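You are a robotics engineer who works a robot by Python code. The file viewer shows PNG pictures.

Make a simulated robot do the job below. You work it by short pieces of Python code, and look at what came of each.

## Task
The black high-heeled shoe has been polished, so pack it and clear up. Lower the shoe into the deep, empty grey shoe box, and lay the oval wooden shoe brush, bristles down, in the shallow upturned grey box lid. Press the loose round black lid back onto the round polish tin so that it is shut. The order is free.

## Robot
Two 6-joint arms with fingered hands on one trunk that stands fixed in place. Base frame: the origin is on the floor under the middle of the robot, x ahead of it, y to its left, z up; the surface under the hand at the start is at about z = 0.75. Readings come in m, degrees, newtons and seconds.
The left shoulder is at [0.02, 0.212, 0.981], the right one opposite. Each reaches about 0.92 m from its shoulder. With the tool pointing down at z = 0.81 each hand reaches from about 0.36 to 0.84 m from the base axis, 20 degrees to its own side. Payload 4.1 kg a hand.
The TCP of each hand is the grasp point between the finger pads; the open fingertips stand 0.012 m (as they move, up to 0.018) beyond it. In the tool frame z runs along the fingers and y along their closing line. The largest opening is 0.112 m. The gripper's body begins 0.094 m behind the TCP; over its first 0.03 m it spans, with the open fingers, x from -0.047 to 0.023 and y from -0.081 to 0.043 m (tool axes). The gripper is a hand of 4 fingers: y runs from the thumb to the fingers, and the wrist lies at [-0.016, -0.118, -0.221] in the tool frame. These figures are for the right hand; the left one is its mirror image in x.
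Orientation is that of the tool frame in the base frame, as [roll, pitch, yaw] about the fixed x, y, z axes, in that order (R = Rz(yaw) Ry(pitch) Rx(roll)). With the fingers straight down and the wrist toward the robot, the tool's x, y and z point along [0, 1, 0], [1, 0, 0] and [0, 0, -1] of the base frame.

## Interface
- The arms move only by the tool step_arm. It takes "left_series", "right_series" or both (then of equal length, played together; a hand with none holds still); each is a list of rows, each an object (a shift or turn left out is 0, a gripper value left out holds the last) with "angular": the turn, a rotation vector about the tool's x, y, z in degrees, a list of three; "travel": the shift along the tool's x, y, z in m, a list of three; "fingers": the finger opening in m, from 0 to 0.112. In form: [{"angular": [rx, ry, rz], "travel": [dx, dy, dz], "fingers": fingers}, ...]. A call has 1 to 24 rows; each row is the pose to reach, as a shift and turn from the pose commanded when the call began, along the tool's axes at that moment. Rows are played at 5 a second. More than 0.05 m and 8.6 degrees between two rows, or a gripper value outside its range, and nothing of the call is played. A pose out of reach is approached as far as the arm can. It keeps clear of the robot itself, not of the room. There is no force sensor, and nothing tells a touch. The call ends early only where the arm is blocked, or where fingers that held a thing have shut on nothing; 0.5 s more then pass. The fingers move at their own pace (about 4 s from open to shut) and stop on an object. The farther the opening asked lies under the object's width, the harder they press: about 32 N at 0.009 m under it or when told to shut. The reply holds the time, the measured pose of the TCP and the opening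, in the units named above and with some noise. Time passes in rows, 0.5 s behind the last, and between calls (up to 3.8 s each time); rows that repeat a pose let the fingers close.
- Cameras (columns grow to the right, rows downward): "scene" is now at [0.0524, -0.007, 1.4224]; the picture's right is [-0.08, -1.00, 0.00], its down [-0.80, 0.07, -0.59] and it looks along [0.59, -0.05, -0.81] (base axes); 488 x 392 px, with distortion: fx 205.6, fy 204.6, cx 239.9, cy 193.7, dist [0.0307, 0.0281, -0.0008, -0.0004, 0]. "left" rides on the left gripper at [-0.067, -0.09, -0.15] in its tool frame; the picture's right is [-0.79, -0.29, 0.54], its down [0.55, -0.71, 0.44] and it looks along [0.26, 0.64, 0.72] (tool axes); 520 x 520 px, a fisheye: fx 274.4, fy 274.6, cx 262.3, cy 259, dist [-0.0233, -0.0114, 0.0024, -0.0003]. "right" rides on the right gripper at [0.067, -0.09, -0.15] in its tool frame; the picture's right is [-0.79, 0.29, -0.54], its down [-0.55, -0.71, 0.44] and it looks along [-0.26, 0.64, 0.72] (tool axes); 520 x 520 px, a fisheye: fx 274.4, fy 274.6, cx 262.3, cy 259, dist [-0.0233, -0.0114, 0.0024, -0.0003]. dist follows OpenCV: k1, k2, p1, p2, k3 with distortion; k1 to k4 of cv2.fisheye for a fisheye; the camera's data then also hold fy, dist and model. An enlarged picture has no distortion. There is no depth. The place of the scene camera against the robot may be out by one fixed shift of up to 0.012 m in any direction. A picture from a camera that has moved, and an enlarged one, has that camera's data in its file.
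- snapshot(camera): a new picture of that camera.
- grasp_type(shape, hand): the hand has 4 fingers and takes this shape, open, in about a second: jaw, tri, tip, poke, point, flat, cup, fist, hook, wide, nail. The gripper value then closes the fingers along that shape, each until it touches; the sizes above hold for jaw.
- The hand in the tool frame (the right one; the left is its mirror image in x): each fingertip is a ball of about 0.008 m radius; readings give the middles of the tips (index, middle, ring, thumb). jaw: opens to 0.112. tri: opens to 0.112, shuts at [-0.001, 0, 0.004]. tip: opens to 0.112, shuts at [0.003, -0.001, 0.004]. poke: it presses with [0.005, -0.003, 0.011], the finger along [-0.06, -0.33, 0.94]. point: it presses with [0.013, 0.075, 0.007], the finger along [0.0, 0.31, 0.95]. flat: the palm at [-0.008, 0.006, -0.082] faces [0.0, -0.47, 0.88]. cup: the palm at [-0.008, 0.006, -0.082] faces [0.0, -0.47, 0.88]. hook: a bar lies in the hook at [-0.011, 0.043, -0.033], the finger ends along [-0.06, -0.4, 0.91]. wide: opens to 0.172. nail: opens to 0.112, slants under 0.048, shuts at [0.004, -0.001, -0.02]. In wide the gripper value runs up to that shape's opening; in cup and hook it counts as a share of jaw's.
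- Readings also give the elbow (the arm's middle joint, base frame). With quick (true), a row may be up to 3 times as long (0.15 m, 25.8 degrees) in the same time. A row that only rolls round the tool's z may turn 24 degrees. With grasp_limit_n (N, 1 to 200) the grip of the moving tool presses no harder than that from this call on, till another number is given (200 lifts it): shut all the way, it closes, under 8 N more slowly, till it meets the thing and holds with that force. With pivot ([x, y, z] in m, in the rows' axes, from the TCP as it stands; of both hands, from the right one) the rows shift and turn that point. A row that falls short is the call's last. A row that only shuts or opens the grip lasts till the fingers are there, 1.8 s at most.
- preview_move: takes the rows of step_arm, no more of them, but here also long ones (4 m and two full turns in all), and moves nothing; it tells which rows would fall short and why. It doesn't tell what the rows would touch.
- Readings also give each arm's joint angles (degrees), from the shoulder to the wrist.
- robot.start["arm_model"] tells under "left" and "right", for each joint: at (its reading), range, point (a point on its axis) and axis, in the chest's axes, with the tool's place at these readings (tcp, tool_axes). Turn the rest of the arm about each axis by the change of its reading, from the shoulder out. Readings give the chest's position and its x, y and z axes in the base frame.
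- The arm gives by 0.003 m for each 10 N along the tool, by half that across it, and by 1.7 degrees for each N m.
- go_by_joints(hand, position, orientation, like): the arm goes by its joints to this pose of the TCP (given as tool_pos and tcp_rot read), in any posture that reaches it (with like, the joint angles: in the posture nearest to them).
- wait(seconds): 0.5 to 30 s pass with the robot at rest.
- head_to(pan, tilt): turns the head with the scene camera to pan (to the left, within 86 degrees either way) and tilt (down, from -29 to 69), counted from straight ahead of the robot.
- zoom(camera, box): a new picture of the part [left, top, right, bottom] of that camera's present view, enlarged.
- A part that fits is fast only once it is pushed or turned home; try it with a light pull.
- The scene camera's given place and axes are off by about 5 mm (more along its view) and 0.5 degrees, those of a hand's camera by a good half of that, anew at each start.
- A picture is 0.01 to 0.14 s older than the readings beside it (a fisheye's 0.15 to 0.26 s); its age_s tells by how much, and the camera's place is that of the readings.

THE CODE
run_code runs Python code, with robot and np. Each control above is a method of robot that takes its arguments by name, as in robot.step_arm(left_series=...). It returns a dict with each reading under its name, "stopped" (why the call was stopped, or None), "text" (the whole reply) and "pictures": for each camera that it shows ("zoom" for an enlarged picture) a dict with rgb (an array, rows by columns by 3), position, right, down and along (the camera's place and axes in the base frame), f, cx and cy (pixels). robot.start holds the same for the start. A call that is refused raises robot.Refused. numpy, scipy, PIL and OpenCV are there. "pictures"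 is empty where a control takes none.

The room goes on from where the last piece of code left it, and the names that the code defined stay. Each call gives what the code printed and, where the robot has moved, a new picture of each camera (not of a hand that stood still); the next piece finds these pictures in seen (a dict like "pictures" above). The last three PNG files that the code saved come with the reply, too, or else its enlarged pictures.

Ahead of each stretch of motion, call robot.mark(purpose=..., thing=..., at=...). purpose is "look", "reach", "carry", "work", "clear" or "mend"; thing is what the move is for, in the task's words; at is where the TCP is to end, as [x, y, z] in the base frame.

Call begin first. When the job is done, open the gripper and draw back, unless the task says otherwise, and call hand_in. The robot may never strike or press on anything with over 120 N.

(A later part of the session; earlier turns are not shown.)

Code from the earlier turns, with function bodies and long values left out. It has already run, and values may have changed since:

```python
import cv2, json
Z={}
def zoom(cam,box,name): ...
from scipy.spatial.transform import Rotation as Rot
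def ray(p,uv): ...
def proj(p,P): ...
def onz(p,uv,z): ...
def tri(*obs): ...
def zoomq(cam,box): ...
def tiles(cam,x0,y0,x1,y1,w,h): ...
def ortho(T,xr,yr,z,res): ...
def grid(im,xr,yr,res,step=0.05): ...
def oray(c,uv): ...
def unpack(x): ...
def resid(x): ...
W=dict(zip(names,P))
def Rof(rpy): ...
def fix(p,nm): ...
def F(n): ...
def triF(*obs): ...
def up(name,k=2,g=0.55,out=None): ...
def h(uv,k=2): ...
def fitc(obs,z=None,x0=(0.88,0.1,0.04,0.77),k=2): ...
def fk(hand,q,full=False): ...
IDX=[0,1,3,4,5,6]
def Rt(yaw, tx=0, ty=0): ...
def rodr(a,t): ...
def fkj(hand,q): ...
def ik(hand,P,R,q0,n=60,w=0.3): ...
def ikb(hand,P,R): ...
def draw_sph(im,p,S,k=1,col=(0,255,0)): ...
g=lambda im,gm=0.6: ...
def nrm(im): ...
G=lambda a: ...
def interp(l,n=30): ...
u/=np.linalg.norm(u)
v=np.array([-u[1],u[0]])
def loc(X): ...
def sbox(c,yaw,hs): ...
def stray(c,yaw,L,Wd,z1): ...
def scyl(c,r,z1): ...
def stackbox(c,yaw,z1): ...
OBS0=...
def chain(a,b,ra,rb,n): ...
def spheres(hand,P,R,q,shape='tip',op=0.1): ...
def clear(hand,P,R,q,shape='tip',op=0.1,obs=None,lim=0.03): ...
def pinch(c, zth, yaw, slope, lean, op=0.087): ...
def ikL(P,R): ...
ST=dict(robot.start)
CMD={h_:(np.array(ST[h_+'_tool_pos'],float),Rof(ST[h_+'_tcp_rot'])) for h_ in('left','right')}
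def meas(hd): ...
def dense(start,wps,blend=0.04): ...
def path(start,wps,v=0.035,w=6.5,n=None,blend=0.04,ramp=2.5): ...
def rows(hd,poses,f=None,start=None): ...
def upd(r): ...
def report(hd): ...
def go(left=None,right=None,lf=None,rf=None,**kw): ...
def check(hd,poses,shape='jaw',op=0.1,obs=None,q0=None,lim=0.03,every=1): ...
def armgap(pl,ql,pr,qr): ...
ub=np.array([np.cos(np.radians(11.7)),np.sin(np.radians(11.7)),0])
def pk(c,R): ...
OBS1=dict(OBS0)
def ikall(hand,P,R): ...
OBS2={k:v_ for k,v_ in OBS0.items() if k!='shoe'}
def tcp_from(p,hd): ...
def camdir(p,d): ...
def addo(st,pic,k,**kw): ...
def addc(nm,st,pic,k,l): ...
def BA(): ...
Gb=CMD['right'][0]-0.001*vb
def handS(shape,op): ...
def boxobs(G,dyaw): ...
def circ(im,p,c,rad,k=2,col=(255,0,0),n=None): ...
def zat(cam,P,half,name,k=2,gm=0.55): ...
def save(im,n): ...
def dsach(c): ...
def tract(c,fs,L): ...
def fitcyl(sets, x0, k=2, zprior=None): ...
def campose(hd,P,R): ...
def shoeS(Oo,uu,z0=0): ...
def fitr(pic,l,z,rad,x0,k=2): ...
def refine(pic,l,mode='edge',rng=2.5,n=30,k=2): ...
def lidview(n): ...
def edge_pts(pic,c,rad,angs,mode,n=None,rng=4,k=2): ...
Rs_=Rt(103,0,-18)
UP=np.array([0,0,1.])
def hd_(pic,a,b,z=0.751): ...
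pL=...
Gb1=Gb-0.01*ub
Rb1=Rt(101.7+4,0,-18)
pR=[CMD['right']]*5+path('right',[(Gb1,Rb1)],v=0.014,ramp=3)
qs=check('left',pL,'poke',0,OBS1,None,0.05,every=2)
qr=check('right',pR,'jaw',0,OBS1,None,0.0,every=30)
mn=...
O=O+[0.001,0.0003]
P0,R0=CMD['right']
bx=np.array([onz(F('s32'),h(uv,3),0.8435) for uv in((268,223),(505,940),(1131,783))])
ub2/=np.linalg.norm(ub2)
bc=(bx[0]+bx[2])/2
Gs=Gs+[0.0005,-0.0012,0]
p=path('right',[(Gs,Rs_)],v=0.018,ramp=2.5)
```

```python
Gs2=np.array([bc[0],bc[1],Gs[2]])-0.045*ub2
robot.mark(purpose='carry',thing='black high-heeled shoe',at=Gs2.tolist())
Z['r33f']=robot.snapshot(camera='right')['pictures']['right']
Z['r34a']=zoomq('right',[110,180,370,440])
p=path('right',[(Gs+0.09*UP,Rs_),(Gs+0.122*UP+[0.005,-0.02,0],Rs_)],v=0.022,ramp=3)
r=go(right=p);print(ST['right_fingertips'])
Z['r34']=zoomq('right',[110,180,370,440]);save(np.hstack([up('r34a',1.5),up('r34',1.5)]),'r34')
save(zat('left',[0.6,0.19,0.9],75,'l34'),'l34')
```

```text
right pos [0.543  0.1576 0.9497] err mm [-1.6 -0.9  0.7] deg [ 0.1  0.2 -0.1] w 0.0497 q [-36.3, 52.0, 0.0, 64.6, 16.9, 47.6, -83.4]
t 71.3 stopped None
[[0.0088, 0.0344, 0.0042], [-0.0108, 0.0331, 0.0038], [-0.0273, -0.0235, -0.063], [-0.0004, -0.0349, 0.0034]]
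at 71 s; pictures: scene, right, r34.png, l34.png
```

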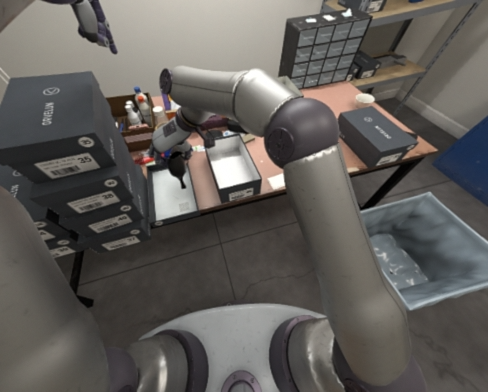

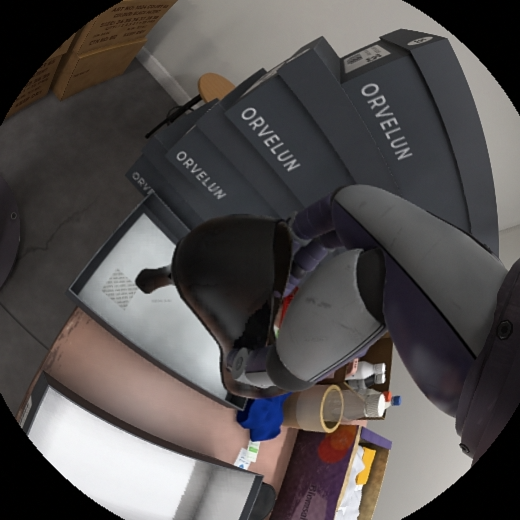

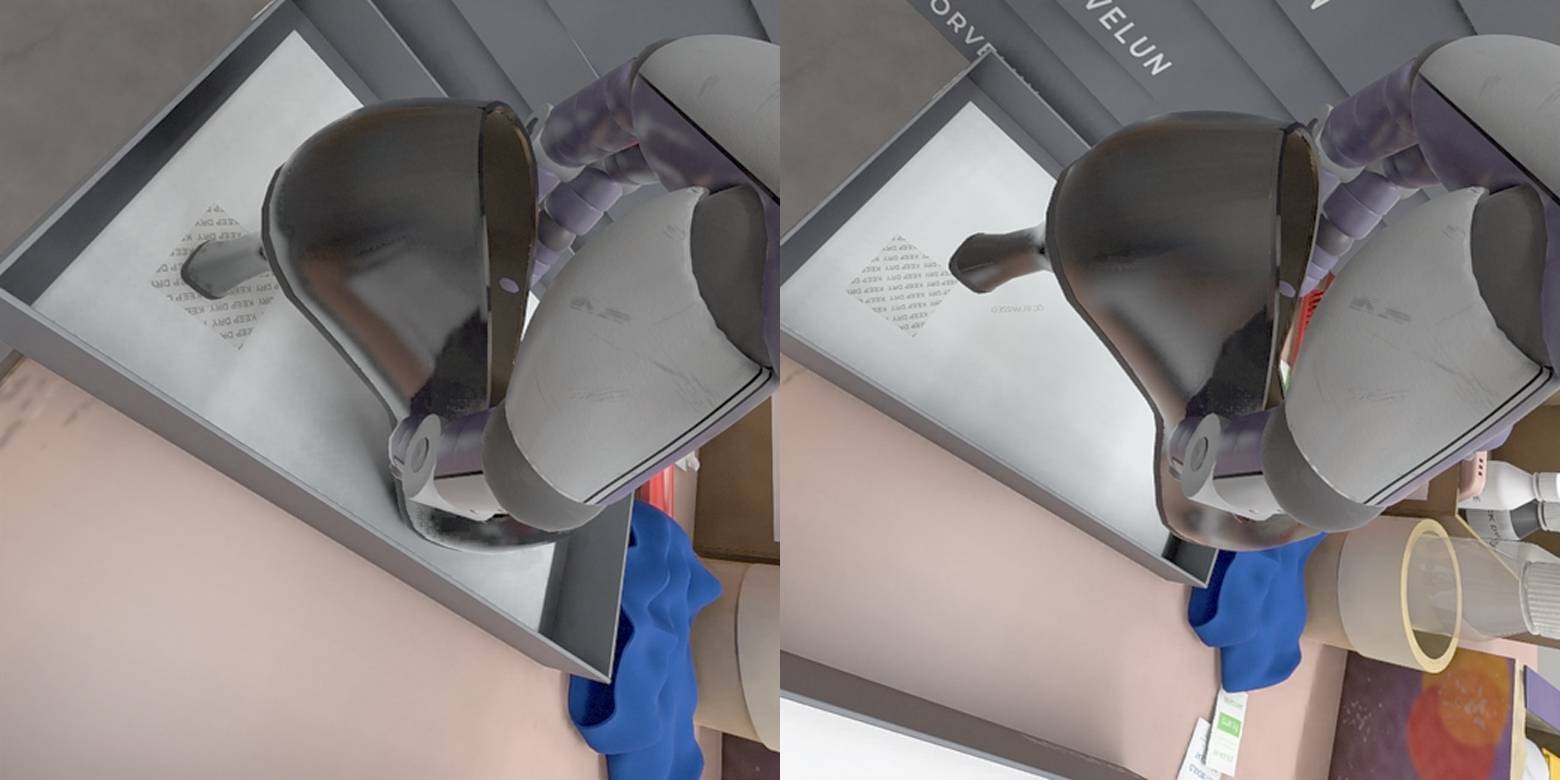

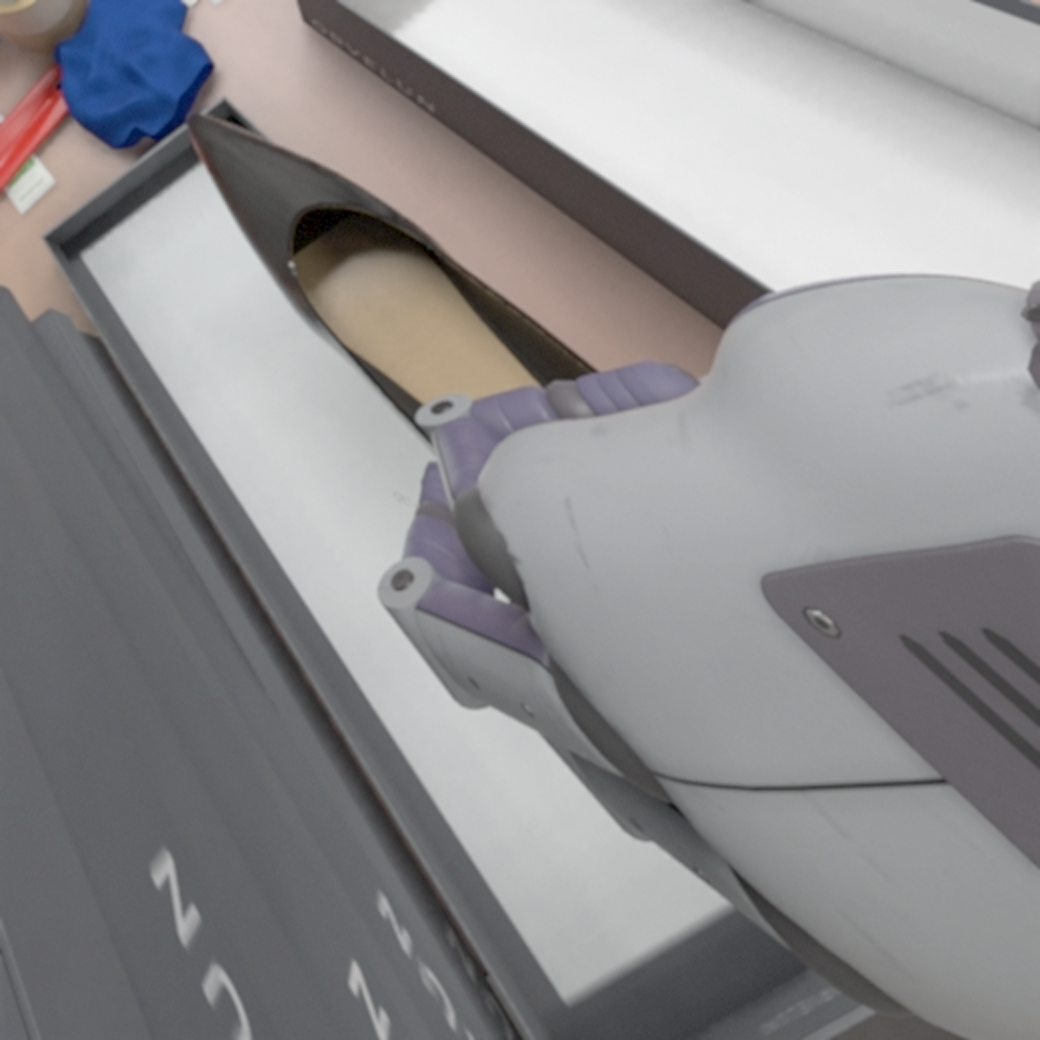

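```python
Z['s35']=zoomq('scene',[152,138,206,196]);im=up('s35',3,0.5);save(im,'s35')
Z['r35']=zoomq('right',[120,190,310,410]);save(up('r35',2,0.5),'r35')
```

```text
at 71 s; pictures: s35.png, r35.png
```

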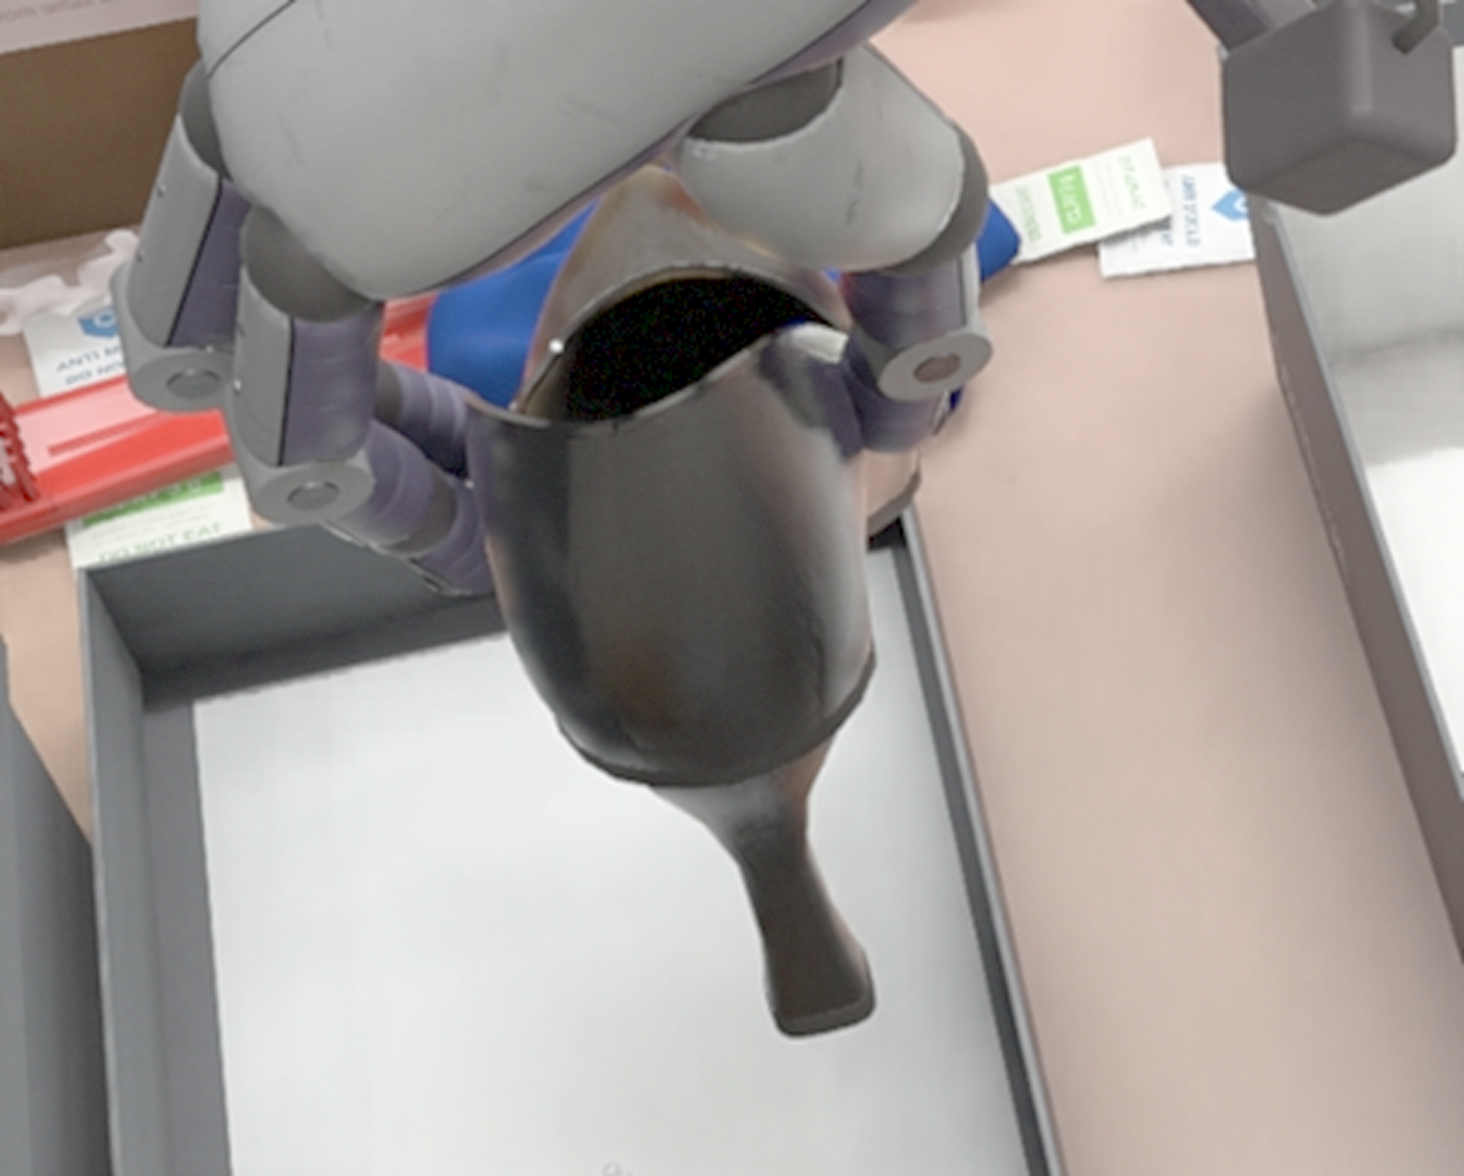

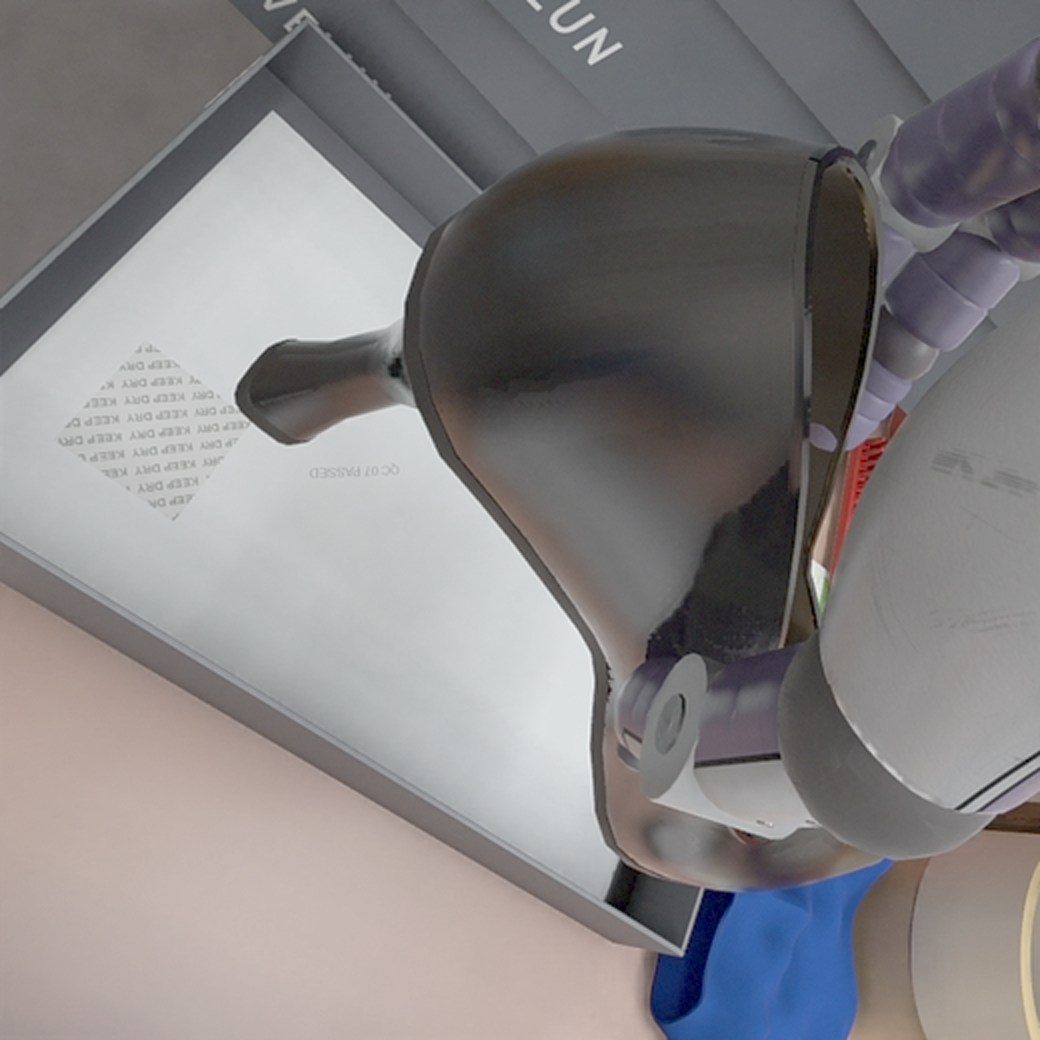

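```python
M0={'top':triF(('s10',h((640,620),3)),('r32',h((586,182))))[0],'foot':triF(('s10',h((893,1077),3)),('r32',h((344,324))))[0],'toe':np.array([0.6992,0.2195,0.7613])}
M1={'top':triF(('s35',h((618,424),3)),('r35',h((820,160)))),'foot':triF(('s35',h((870,1017),3)),('r35',h((236,402)))),'toe':triF(('s35',h((648,166),3)),('l34',h((193,115))))}
D=CMD['right'][0]-Gs
for k in M0: print(k,M0[k],M1[k],M1[k][0]-M0[k]-D)
A=np.array([M0[k] for k in M0]);B=np.array([M1[k][0] for k in M0])
Rr,rs=Rot.align_vectors(B-B.mean(0),A-A.mean(0));rv=Rr.as_rotvec(degrees=True);print('roll',rv[:2]@u,'pitch',rv[:2]@v,'yaw',rv[2],rs)
```

```text
top [0.475  0.167  0.8834] (array([0.4872, 0.145 , 1.0059]), array([0.0007, 0.0007])) [ 0.0072 -0.002   0.0005]
foot [0.4816 0.1607 0.7526] (array([0.4845, 0.1376, 0.8737]), array([0.0009, 0.0009])) [-0.002  -0.0031 -0.0008]
toe [0.6992 0.2195 0.7613] (array([0.6918, 0.1952, 0.8787]), array([0.0023, 0.0023])) [-0.0124 -0.0043 -0.0046]
roll 0.5459920069353784 pitch 2.462377172083206 yaw 0.3514223889941395 0.011265713442533064
at 71 s; pictures: none, as the robot has not moved
```

```python
Rs2=Rt(102.7,0,-21.5);Gs2=np.array([bc[0],bc[1],0.8265])-0.045*ub2
H_=CMD['right'][0][2]
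p=path('right',[(np.array([Gs2[0],Gs2[1],H_+0.003]),Rs2,0.022),(Gs2,Rs2)],v=0.022,ramp=4)
_=check('right',p,'tri',0.05,dict(box=stray(bc[:2],12.8,0.274,0.16,0.845)),None,0.03,every=4)
r=go(right=p);print(ST['right_fingertips'],fkj('right',ST['right_joint angles'])[0]-CMD['right'][0])
Z['r36']=zoomq('right',[110,180,370,440]);save(np.hstack([up('r34a',1.5),up('r36',1.5)]),'r36')
Z['s36']=zoomq('scene',[195,125,275,205]);save(up('s36',2,0.6),'s36')
```

```text
0 [0.545 0.156 0.949] [-36.  52.  65.  17.  48. -84.]  {}
4 [0.563 0.099 0.95 ] [-31.  48.  68.  18.  49. -90.]  {}
8 [0.588 0.019 0.951] [-23.  45.  68.  20.  52. -99.]  {}
12 [ 0.603 -0.028  0.91 ] [ -16.   46.   71.   23.   50. -108.]  {}
16 [ 0.603 -0.028  0.837] [ -14.   51.   74.   27.   43. -116.]  {'box': ('f1', 27)}
18 [ 0.603 -0.028  0.826] [ -13.   52.   74.   28.   42. -117.]  {'box': ('f1', 22)}
right pos [ 0.603  -0.0269  0.8299] err mm [0.4 0.8 3.4] deg [ 0.4 -0.3 -0.3] w 0.0495 q [-13.3, 52.0, 0.0, 74.7, 27.9, 42.2, -117.3]
t 75.7 stopped None
[[0.0088, 0.0344, 0.0042], [-0.0108, 0.0331, 0.0038], [-0.0273, -0.0235, -0.063], [-0.0004, -0.0349, 0.0034]] [ 0.0008 -0.0001  0.0028]
at 76 s; pictures: scene, right, r36.png, s36.png
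```

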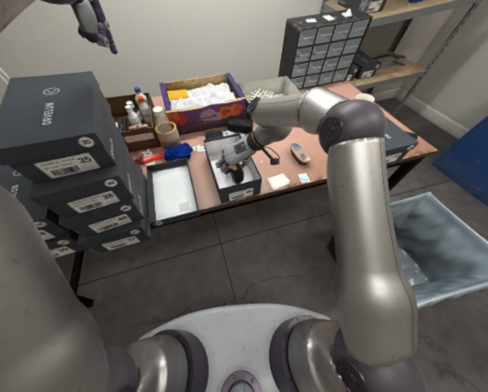

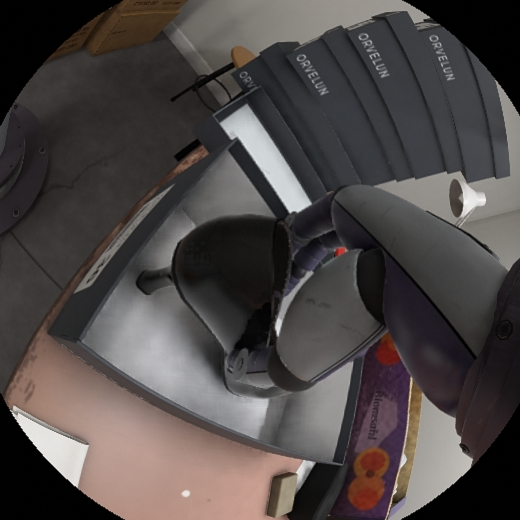

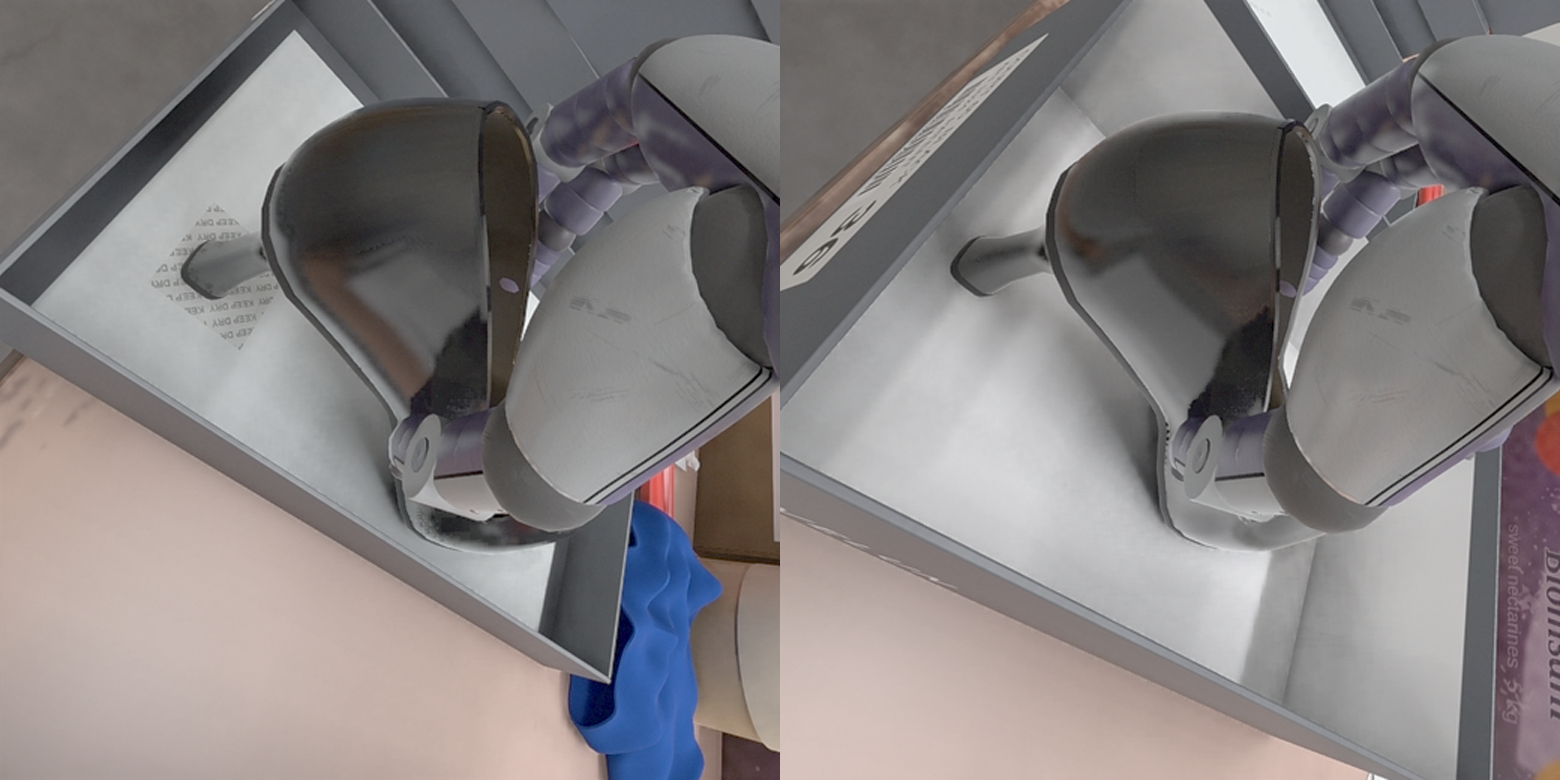

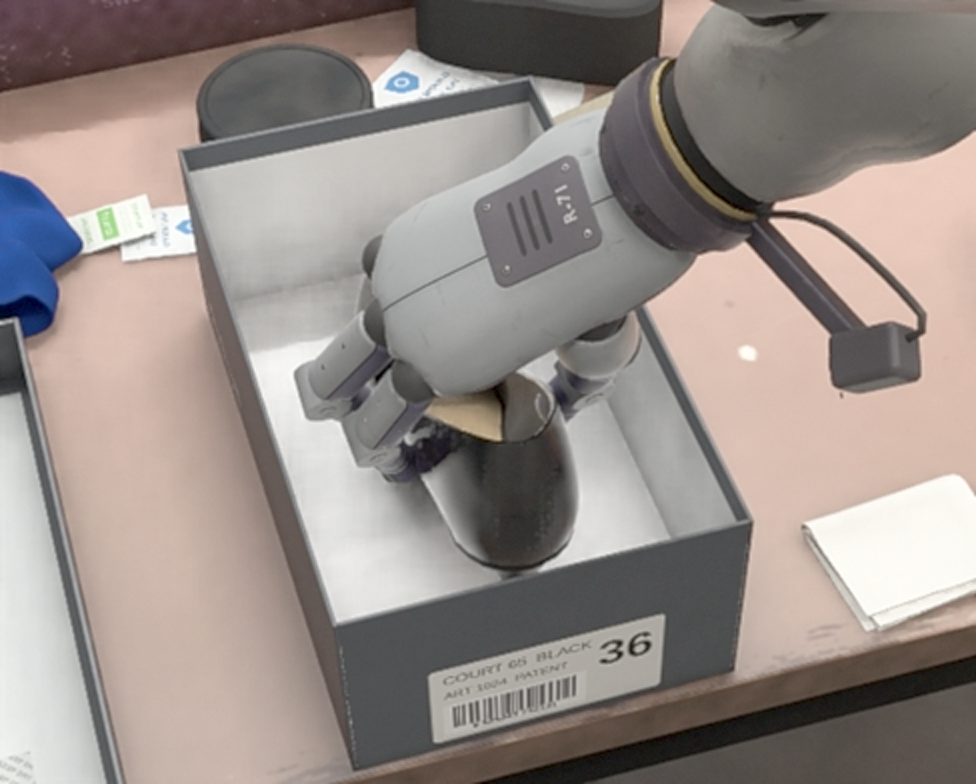

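```python
P0,R0=CMD['right']
robot.mark(purpose='clear',thing='black high-heeled shoe',at=(P0+0.095*UP).tolist())
r=go(right=[(P0+0.0025*UP,R0)],rf=0.08)
if ST['right_gripper_width']<0.072:
    r=go(right=[CMD['right']],rf=0.08)
if ST['right_gripper_width']>0.072:
    p=path('right',[(P0+0.07*UP+0.004*ub2,R0),(P0+0.1*UP+0.008*ub2,Rt(95,-2,-21))],v=0.022,ramp=2.5,blend=0.015)
    r=go(right=p)
Z['s37']=zoomq('scene',[195,125,275,205]);save(up('s37',2,0.6),'s37')
```

```text
right pos [ 0.6029 -0.0288  0.8291] err mm [ 0.3 -1.1  0.1] deg [ 0.1 -0.2 -0.2] w 0.0551 q [-13.3, 52.0, 0.0, 74.7, 27.7, 42.4, -117.2]
t 76.4 stopped None
right pos [ 0.603 -0.029  0.829] err mm [ 0.4 -1.3  0. ] deg [ 0.1 -0.2 -0.2] w 0.0797 q [-13.3, 52.1, 0.0, 74.6, 27.6, 42.4, -117.2]
t 77.0 stopped None
right pos [ 0.6108 -0.0269  0.928 ] err mm [ 0.4 -1.   1.5] deg [ 0.   0.1 -0.1] w 0.08 q [-17.0, 44.6, 0.0, 71.4, 22.7, 46.2, -100.4]
t 78.9 stopped None
at 79 s; pictures: scene, right, s37.png
```

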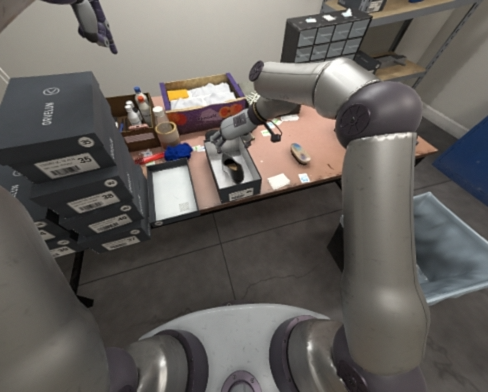

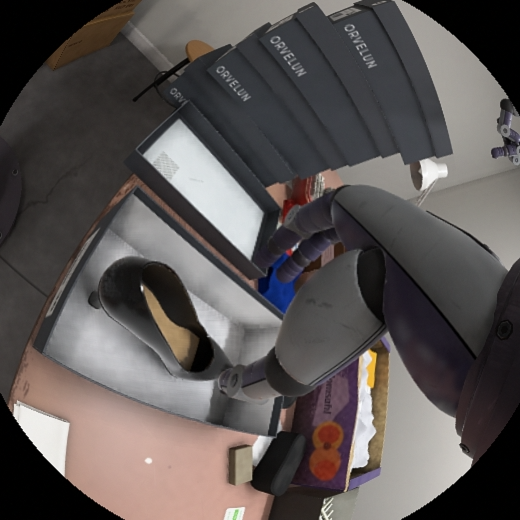

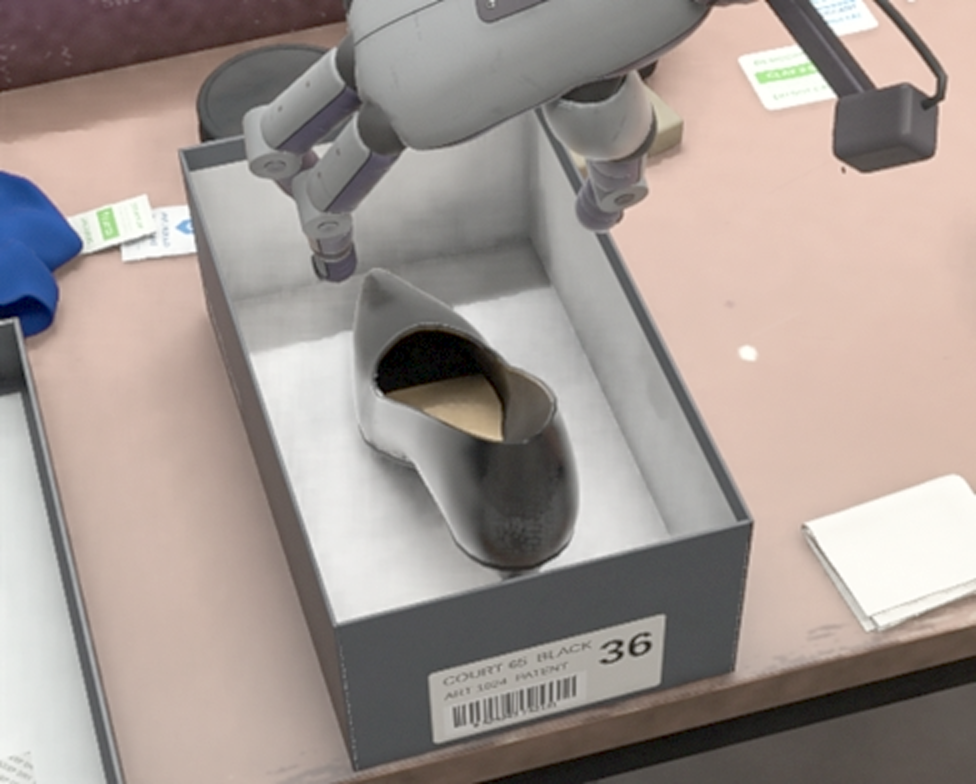

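```python
OBS3=dict(OBS2);OBS3['box']=stray(bc[:2],12.8,0.274,0.16,0.845);OBS3['shoe']=shoeS(Gs2[:2]-0.052*ub2[:2],ub2[:2])
Z['s38']=zoomq('scene',[282,137,320,170])
xr=(0.63,0.80);yr=(-0.39,-0.27);res=0.00025
im=grid(g(ortho([F('s38')],xr,yr,0.781,res),0.8),xr,yr,res,0.02)
Gbr=np.array([0.719,-0.332,0.778]);a=np.radians(14);ubr=np.array([np.cos(a),np.sin(a),0]);vbr=np.array([-ubr[1],ubr[0],0])
pts=np.array([Gbr+i*0.061*ubr+j*0.028*vbr for i,j in((1,1),(1,-1),(-1,-1),(-1,1))])
cv2.polylines(im,[np.stack([(yr[1]-pts[:,1])/res,(xr[1]-pts[:,0])/res],1).round().astype(np.int32)],True,(255,0,0),1);save(im,'a')
Rbr=Rt(-76,0,9)
p=path('right',[(np.array([0.66,-0.175,0.925]),Rt(10,-6,-4),0.06),(Gbr+0.055*UP,Rbr)],n=24,ramp=2)
qs=check('right',p,'tri',0.08,OBS3,None,0.05,every=2)
Rs=Rot.from_matrix([CMD['right'][1]]+[x[1] for x in p]);print(np.degrees((Rs[1:]*Rs[:-1].inv()).magnitude()).max())
print(robot.preview_move(right_series=rows('right',p))['text'])
```

```text
0 [ 0.612 -0.03   0.926] [-17.  44.  72.  23.  45. -99.]  {}
2 [ 0.62  -0.054  0.926] [-16.  41.  78.  22.  36. -89.]  {}
4 [ 0.629 -0.081  0.926] [-15.  39.  84.  16.  25. -72.]  {}
6 [ 0.637 -0.107  0.926] [-15.  37.  91.  -2.  15. -42.]  {}
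8 [ 0.646 -0.134  0.925] [  -6.   35.  105. -103.    3.   65.]  {}
10 [ 0.656 -0.162  0.921] [  -5.   35.  105. -107.   11.   81.]  {}
12 [ 0.666 -0.191  0.912] [  -5.   36.  103. -104.   19.   91.]  {}
14 [ 0.677 -0.22   0.899] [  -4.   39.  101. -101.   27.  101.]  {}
16 [ 0.687 -0.247  0.883] [ -4.  42.  98. -96.  35. 110.]  {}
18 [ 0.697 -0.274  0.867] [ -4.  46.  91. -88.  43. 116.]  {}
20 [ 0.708 -0.302  0.85 ] [ -4.  52.  82. -79.  51. 119.]  {}
22 [ 0.718 -0.328  0.835] [ -3.  58.  69. -70.  58. 120.]  {}
23 [ 0.719 -0.332  0.833] [ -3.  59.  67. -69.  59. 120.]  {}
7.793459663624674
right hand would fall short: row 9, 10, 11, 12, 13 (row 9: the arm can't take that pose from this posture; short by 0.012 m and 6.0 degrees; another posture of the arm reaches the last pose)
right fingertips at the last pose, as now bent (base frame): [[0.74, -0.376, 0.83], [0.72, -0.381, 0.826], [0.68, -0.32, 0.874], [0.706, -0.285, 0.83]]
at 79 s; pictures: scene, a.png
```

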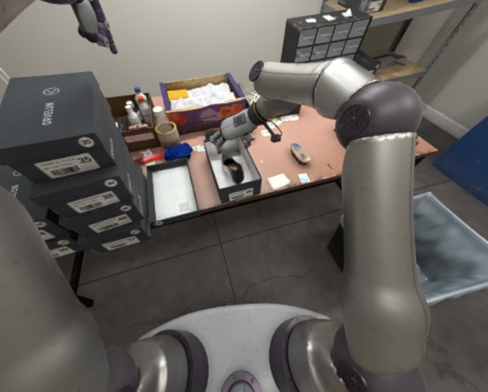

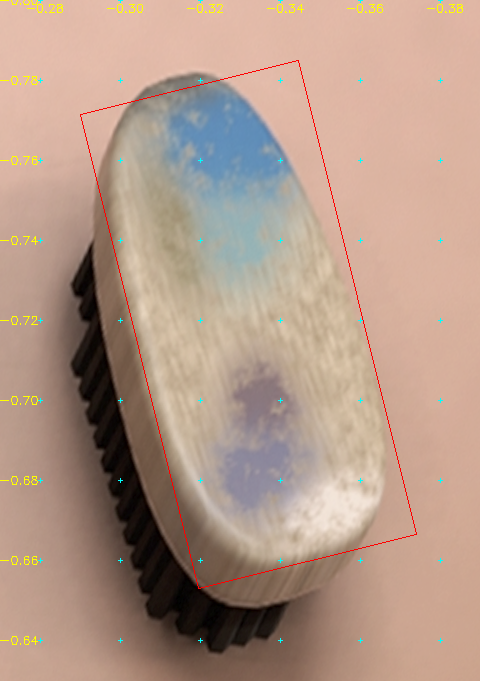

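```python
Gbr=np.array([0.720,-0.3315,0.778])
p=path('right',[(np.array([0.648,-0.15,0.94]),Rt(28,7,0),0.07),(Gbr+0.055*UP,Rbr)],n=24,ramp=2)
qs=check('right',p,'tri',0.08,OBS3,None,0.05,every=2)
Rs=Rot.from_matrix([CMD['right'][1]]+[x[1] for x in p]);mx=np.degrees((Rs[1:]*Rs[:-1].inv()).magnitude()).max()
txt=robot.preview_move(right_series=rows('right',p))['text'];print(mx,txt[:150],np.abs(np.diff(qs,axis=0)).max(0))
mn=min(min([a[1] for a in clear('right',*pp,q,'tri',0.08,OBS3,0.05).values()]+[50]) for pp,q in zip(p,qs));print(mn)
if txt.startswith('every row is in reach') and mx<8.55 and mn>25 and min(q[5] for q in qs)>22:
    robot.mark(purpose='reach',thing='oval wooden shoe brush',at=Gbr.tolist())
    r=go(right=p);print(fkj('right',ST['right_joint angles'])[0]-CMD['right'][0])
    im=zat('right',Gbr,100,'r39');save(im,'r39');print(tcp_from(Z['r39'],'right')[0]-CMD['right'][0])
    im=grid(g(ortho([F('r39')],xr,yr,0.781,res),0.8),xr,yr,res,0.02)
    pts=np.array([Gbr+i*0.061*ubr+j*0.028*vbr for i,j in((1,1),(1,-1),(-1,-1),(-1,1))])
    cv2.polylines(im,[np.stack([(yr[1]-pts[:,1])/res,(xr[1]-pts[:,0])/res],1).round().astype(np.int32)],True,(255,0,0),1);save(im,'a')
```

```text
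0 [ 0.612 -0.03   0.927] [-17.  44.  72.  22.  45. -98.]  {}
2 [ 0.619 -0.054  0.93 ] [-16.  43.  74.  17.  41. -83.]  {}
4 [ 0.627 -0.082  0.933] [-16.  42.  76.   8.  37. -62.]  {}
6 [ 0.636 -0.109  0.934] [-15.  41.  76.  -2.  36. -40.]  {}
8 [ 0.645 -0.138  0.932] [-14.  41.  78. -13.  34. -17.]  {}
10 [ 0.656 -0.168  0.925] [-12.  41.  81. -27.  31.   7.]  {}
12 [ 0.666 -0.196  0.912] [-10.  41.  86. -45.  29.  36.]  {}
14 [ 0.677 -0.223  0.897] [ -7.  42.  90. -65.  29.  67.]  {}
16 [ 0.687 -0.248  0.882] [ -5.  44.  90. -75.  35.  90.]  {}
18 [ 0.697 -0.274  0.867] [ -5.  47.  86. -77.  42. 104.]  {}
20 [ 0.708 -0.302  0.851] [ -4.  52.  79. -74.  51. 114.]  {}
22 [ 0.718 -0.328  0.835] [ -3.  58.  69. -70.  58. 119.]  {}
23 [ 0.72  -0.332  0.833] [ -3.  59.  67. -69.  59. 120.]  {}
7.961862203584615 every row is in reach
right fingertips at the last pose, as now bent (base frame): [[0.741, -0.376, 0.83], [0.721, -0.381, 0.826], [0.681, -0.32, 0.87 [ 1.3439  3.1512  0.      5.393  10.59    4.3074 16.1276]
50
right pos [ 0.7189 -0.3315  0.8354] err mm [-1.1  0.   2.4] deg [0.2 0.1 0. ] w 0.08 q [-2.8, 59.1, 0.0, 66.8, -68.4, 59.5, 119.5]
t 84.1 stopped None
[-0.0011 -0.0004  0.0003]
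[-0.0022 -0.0006  0.0016]
at 84 s; pictures: scene, right, r39.png, a.png
```

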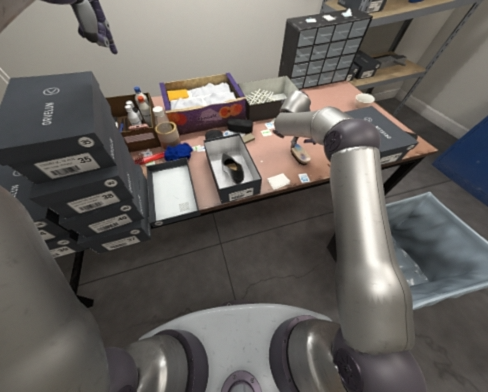

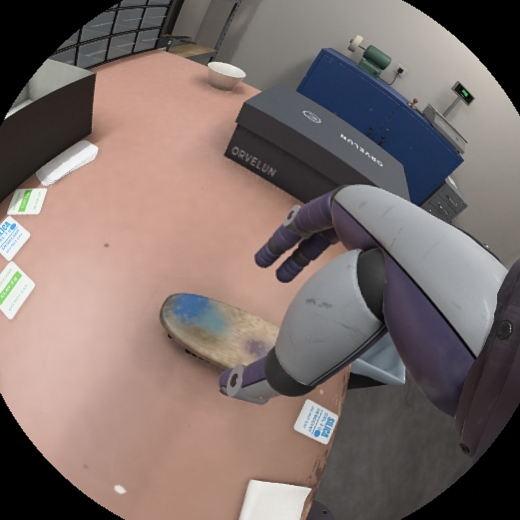

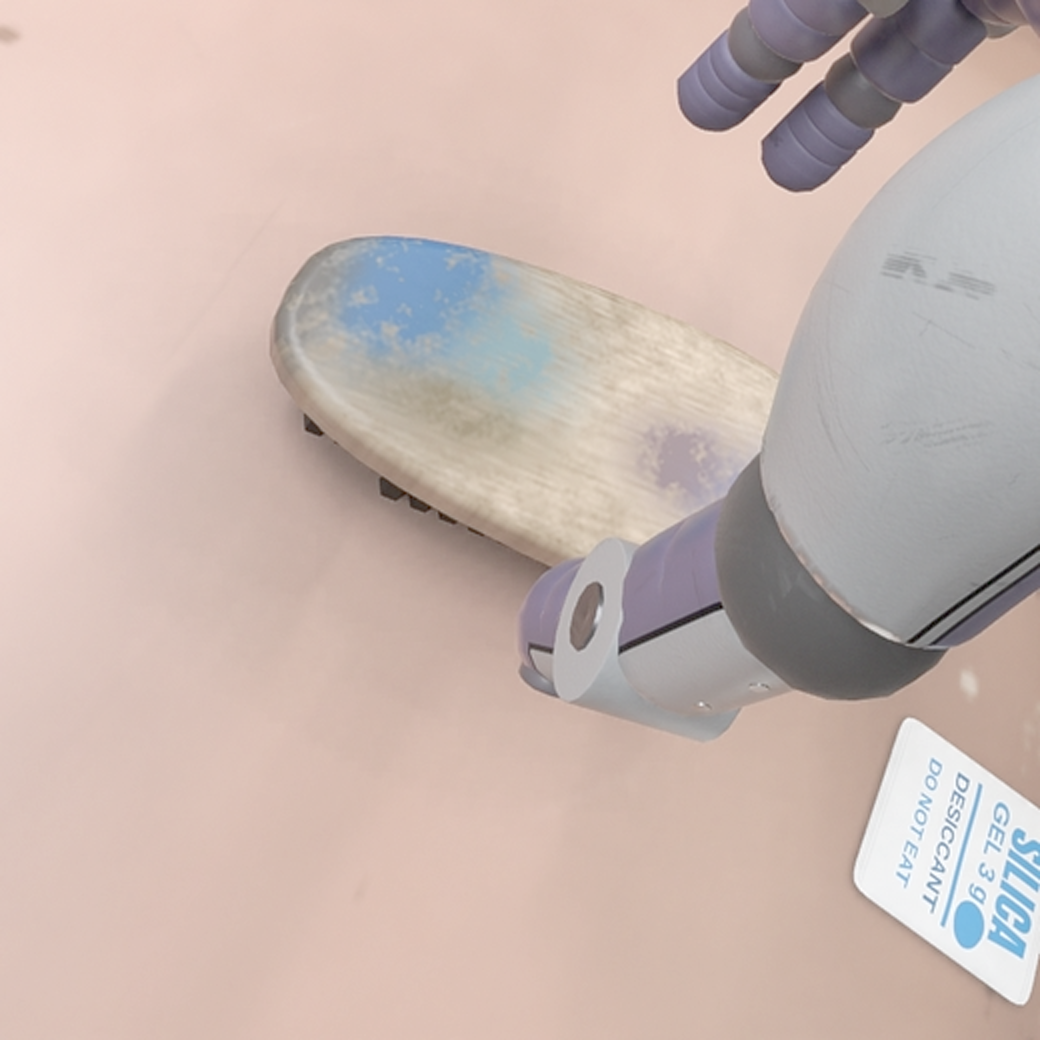

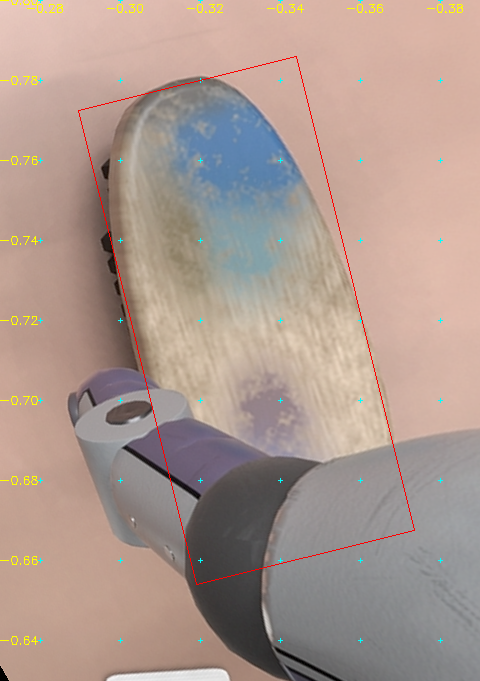

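```python
Gbr=np.array([0.7205,-0.3318,0.7772]);Rbr=Rt(-77,0,9)
p=path('right',[(Gbr,Rbr)],v=0.015,ramp=2)
r=go(right=p+[p[-1]],rf=[0.078]*len(p)+[0.04],grasp_limit_n=14);print(ST['right_fingertips'])
Z['r40']=zoomq('right',[140,180,370,440]);save(up('r40',2),'r40')
ul=np.array([np.cos(np.radians(12.2)),np.sin(np.radians(12.2)),0]);vl=np.array([-ul[1],ul[0],0]);lcen=(W['lfl']+W['lnr'])/2;print(lcen)
for s_ in(0,0.03):
    for yaw in(0,12,25,40,55):
        P=np.array([lcen[0],lcen[1],0.78])+s_*ul-0.005*vl;R=Rt(yaw,0,9);q,e=ik('right',P,R,[-36,66,0,92,-100,21,110],n=100)
        print(s_,yaw,q[IDX].round(0),round(e,4),clear('right',P,R,q,'tri',0.08,OBS3,0.05),clear('right',P+0.07*UP,R,None,'tri',0.08,OBS3,0.05))
```

```text
right pos [ 0.7205 -0.3311  0.7767] err mm [ 0.   0.7 -0.5] deg [ 0.  -0.2  0.1] w 0.0481 q [-0.6, 63.5, 0.0, 68.4, -73.2, 56.3, 126.5]
t 87.2 stopped None
[[0.0084, 0.0305, 0.0038], [-0.0104, 0.0319, 0.0035], [-0.0269, -0.0239, -0.0553], [0.0013, -0.0344, 0.0023]]
[0.5719 0.2226 0.7828]
0 0 [-40.  69.  87. -92.  30. 121.] 0.0 {'stack': ('cam', -5), 'boxlid': ('f2', 35)} {'stack': ('cam', -5)}
0 12 [-36.  67.  89. -99.  22. 115.] 0.0 {'stack': ('cam', 13), 'boxlid': ('f2', 36)} {'stack': ('cam', 13)}
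0 25 [ -33.   67.   88. -100.   12.  103.] 0.0 {'stack': ('cam', 35), 'boxlid': ('f2', 39)} {'stack': ('cam', 35)}
0 40 [-37.  69.  74. -22.  13.  16.] 0.0 {'boxlid': ('thumb', 42)} {}
0 55 [ -23.   72.   65. -160.  -25.  132.] 0.0 {'stack': ('f0', 47), 'boxlid': ('thumb', 33)} {'stack': ('f0', 46)}
0.03 0 [-39.  73.  77. -82.  30. 109.] 0.0 {'stack': ('cam', -2), 'boxlid': ('f2', 35)} {'stack': ('cam', -2)}
0.03 12 [-37.  71.  79. -84.  22. 100.] 0.0 {'stack': ('cam', 16), 'boxlid': ('f2', 36)} {'stack': ('cam', 16)}
0.03 25 [-35.  71.  77. -70.  14.  75.] 0.0 {'stack': ('cam', 38), 'boxlid': ('f2', 39)} {'stack': ('cam', 38)}
0.03 40 [-36.  74.  60. -12.  22.   5.] 0.0 {'boxlid': ('thumb', 42)} {}
0.03 55 [ -23.   79.   49. -164.  -34.  137.] 0.006 {'stack': ('f0', 47), 'boxlid': ('thumb', 33)} {'stack': ('f0', 47)}
at 87 s; pictures: scene, right, r40.png
```

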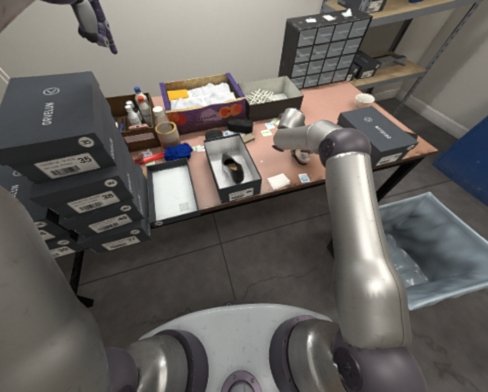

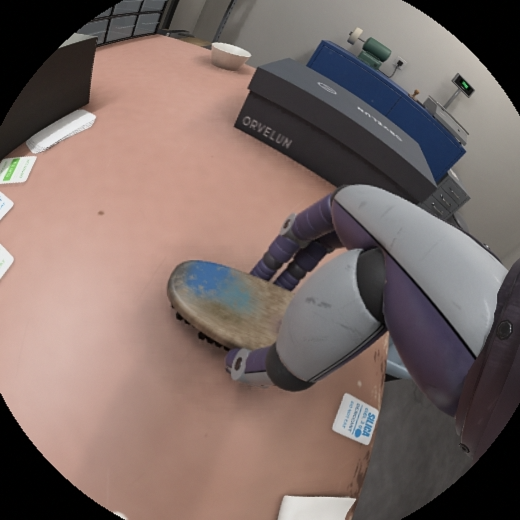

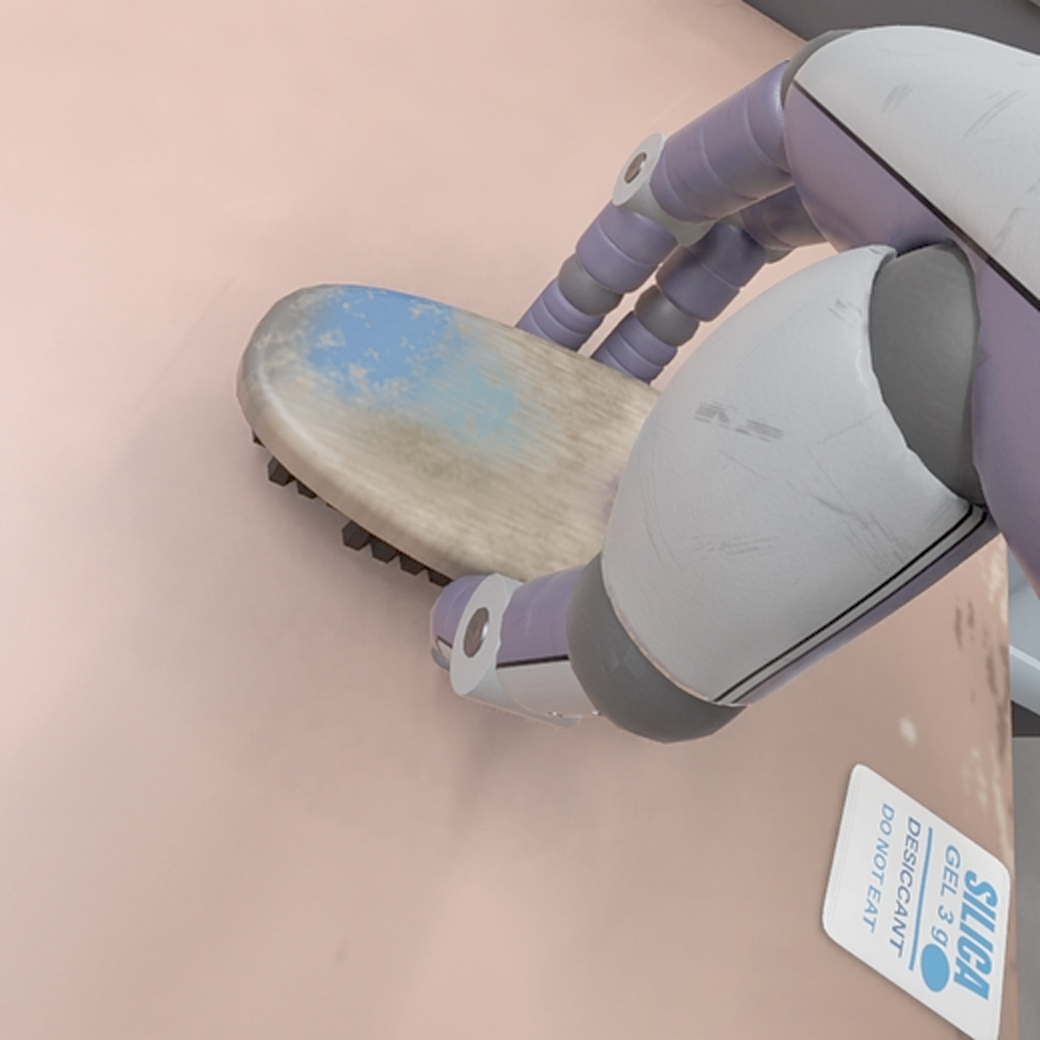

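```python
Gb2=np.array([lcen[0],lcen[1],0.7792])+0.012*ul-0.004*vl;Rb2=Rt(22,0,9)
p=path('right',[(np.array([0.70,-0.31,0.925]),Rt(-62,0,9),0.07),(np.array([0.645,-0.02,0.93]),Rt(-5,0,9),0.05),(Gb2+[0.003,-0.015,0.135],Rb2,0.07),(Gb2+0.05*UP,Rb2)],v=0.04,w=7.5,ramp=3.5)
print(len(p))
qs=check('right',p,'tri',0.05,OBS3,None,0.05,every=2)
bp=[Rbr.T@(i*0.061*ubr+j*0.026*vbr-0.028*UP) for i in(-1,0,1) for j in(-1,1)]
mb=min(min(f(P+np.array(bp)@R.T).min() for k,f in OBS3.items() if k!='boxlid') for P,R in p)
mn=min(min([a[1] for a in clear('right',*pp,q,'tri',0.05,OBS3,0.05).values()]+[50]) for pp,q in zip(p,qs))
ag=min(armgap(CMD['left'],ST['left_joint angles'],pp,q)[2] for pp,q in zip(p,qs))
txt=robot.preview_move(right_series=rows('right',p[:23]+[(Gb2,Rb2)]))['text'];print(txt[:150],mb,mn,ag)
if txt.startswith('every row is in reach') and mb>0.03 and mn>25 and ag>0.05 and len(p)<=24:
    robot.mark(purpose='carry',thing='oval wooden shoe brush',at=Gb2.tolist())
    r=go(right=p);print(fkj('right',ST['right_joint angles'])[0]-CMD['right'][0])
    Z['r41']=zoomq('right',[140,180,370,440]);save(np.hstack([up('r40',1.5),up('r41',1.5)]),'r41')
```

```text
23
0 [ 0.72  -0.331  0.783] [ -1.  63.  69. -73.  57. 126.]  {}
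2 [ 0.714 -0.325  0.825] [ -2.  57.  73. -72.  55. 122.]  {}
4 [ 0.702 -0.306  0.896] [ -6.  48.  78. -70.  54. 113.]  {}
6 [ 0.687 -0.244  0.926] [-10.  43.  87. -71.  48. 107.]  {}
8 [ 0.674 -0.173  0.927] [-14.  41.  93. -74.  40. 104.]  {}
10 [ 0.66  -0.102  0.929] [-19.  41.  96. -74.  34.  97.]  {}
12 [ 0.646 -0.028  0.929] [-24.  43.  95. -71.  29.  87.]  {}
14 [0.628 0.045 0.925] [-29.  46.  93. -66.  26.  80.]  {}
16 [0.61  0.118 0.92 ] [-35.  51.  87. -58.  25.  70.]  {}
18 [0.592 0.19  0.906] [-40.  57.  79. -47.  25.  58.]  {}
20 [0.585 0.217 0.851] [-39.  63.  81. -60.  19.  69.]  {'stack': ('cam', 34)}
22 [0.585 0.221 0.829] [-38.  65.  82. -69.  17.  77.]  {'stack': ('cam', 30)}
every row is in reach
right fingertips at the last pose, as now bent (base frame): [[0.609, 0.241, 0.778], [0.618, 0.223, 0.774], [0.575, 0.179, 0.831 0.030779002104466158 30 0.154
right pos [0.5853 0.2213 0.8302] err mm [0.8 0.1 1. ] deg [ 0.1  0.2 -0.1] w 0.0479 q [-38.0, 64.4, 0.0, 82.5, -69.1, 17.0, 77.9]
t 92.2 stopped None
[ 0.0003 -0.0011  0.0001]
at 92 s; pictures: scene, right, r41.png
```

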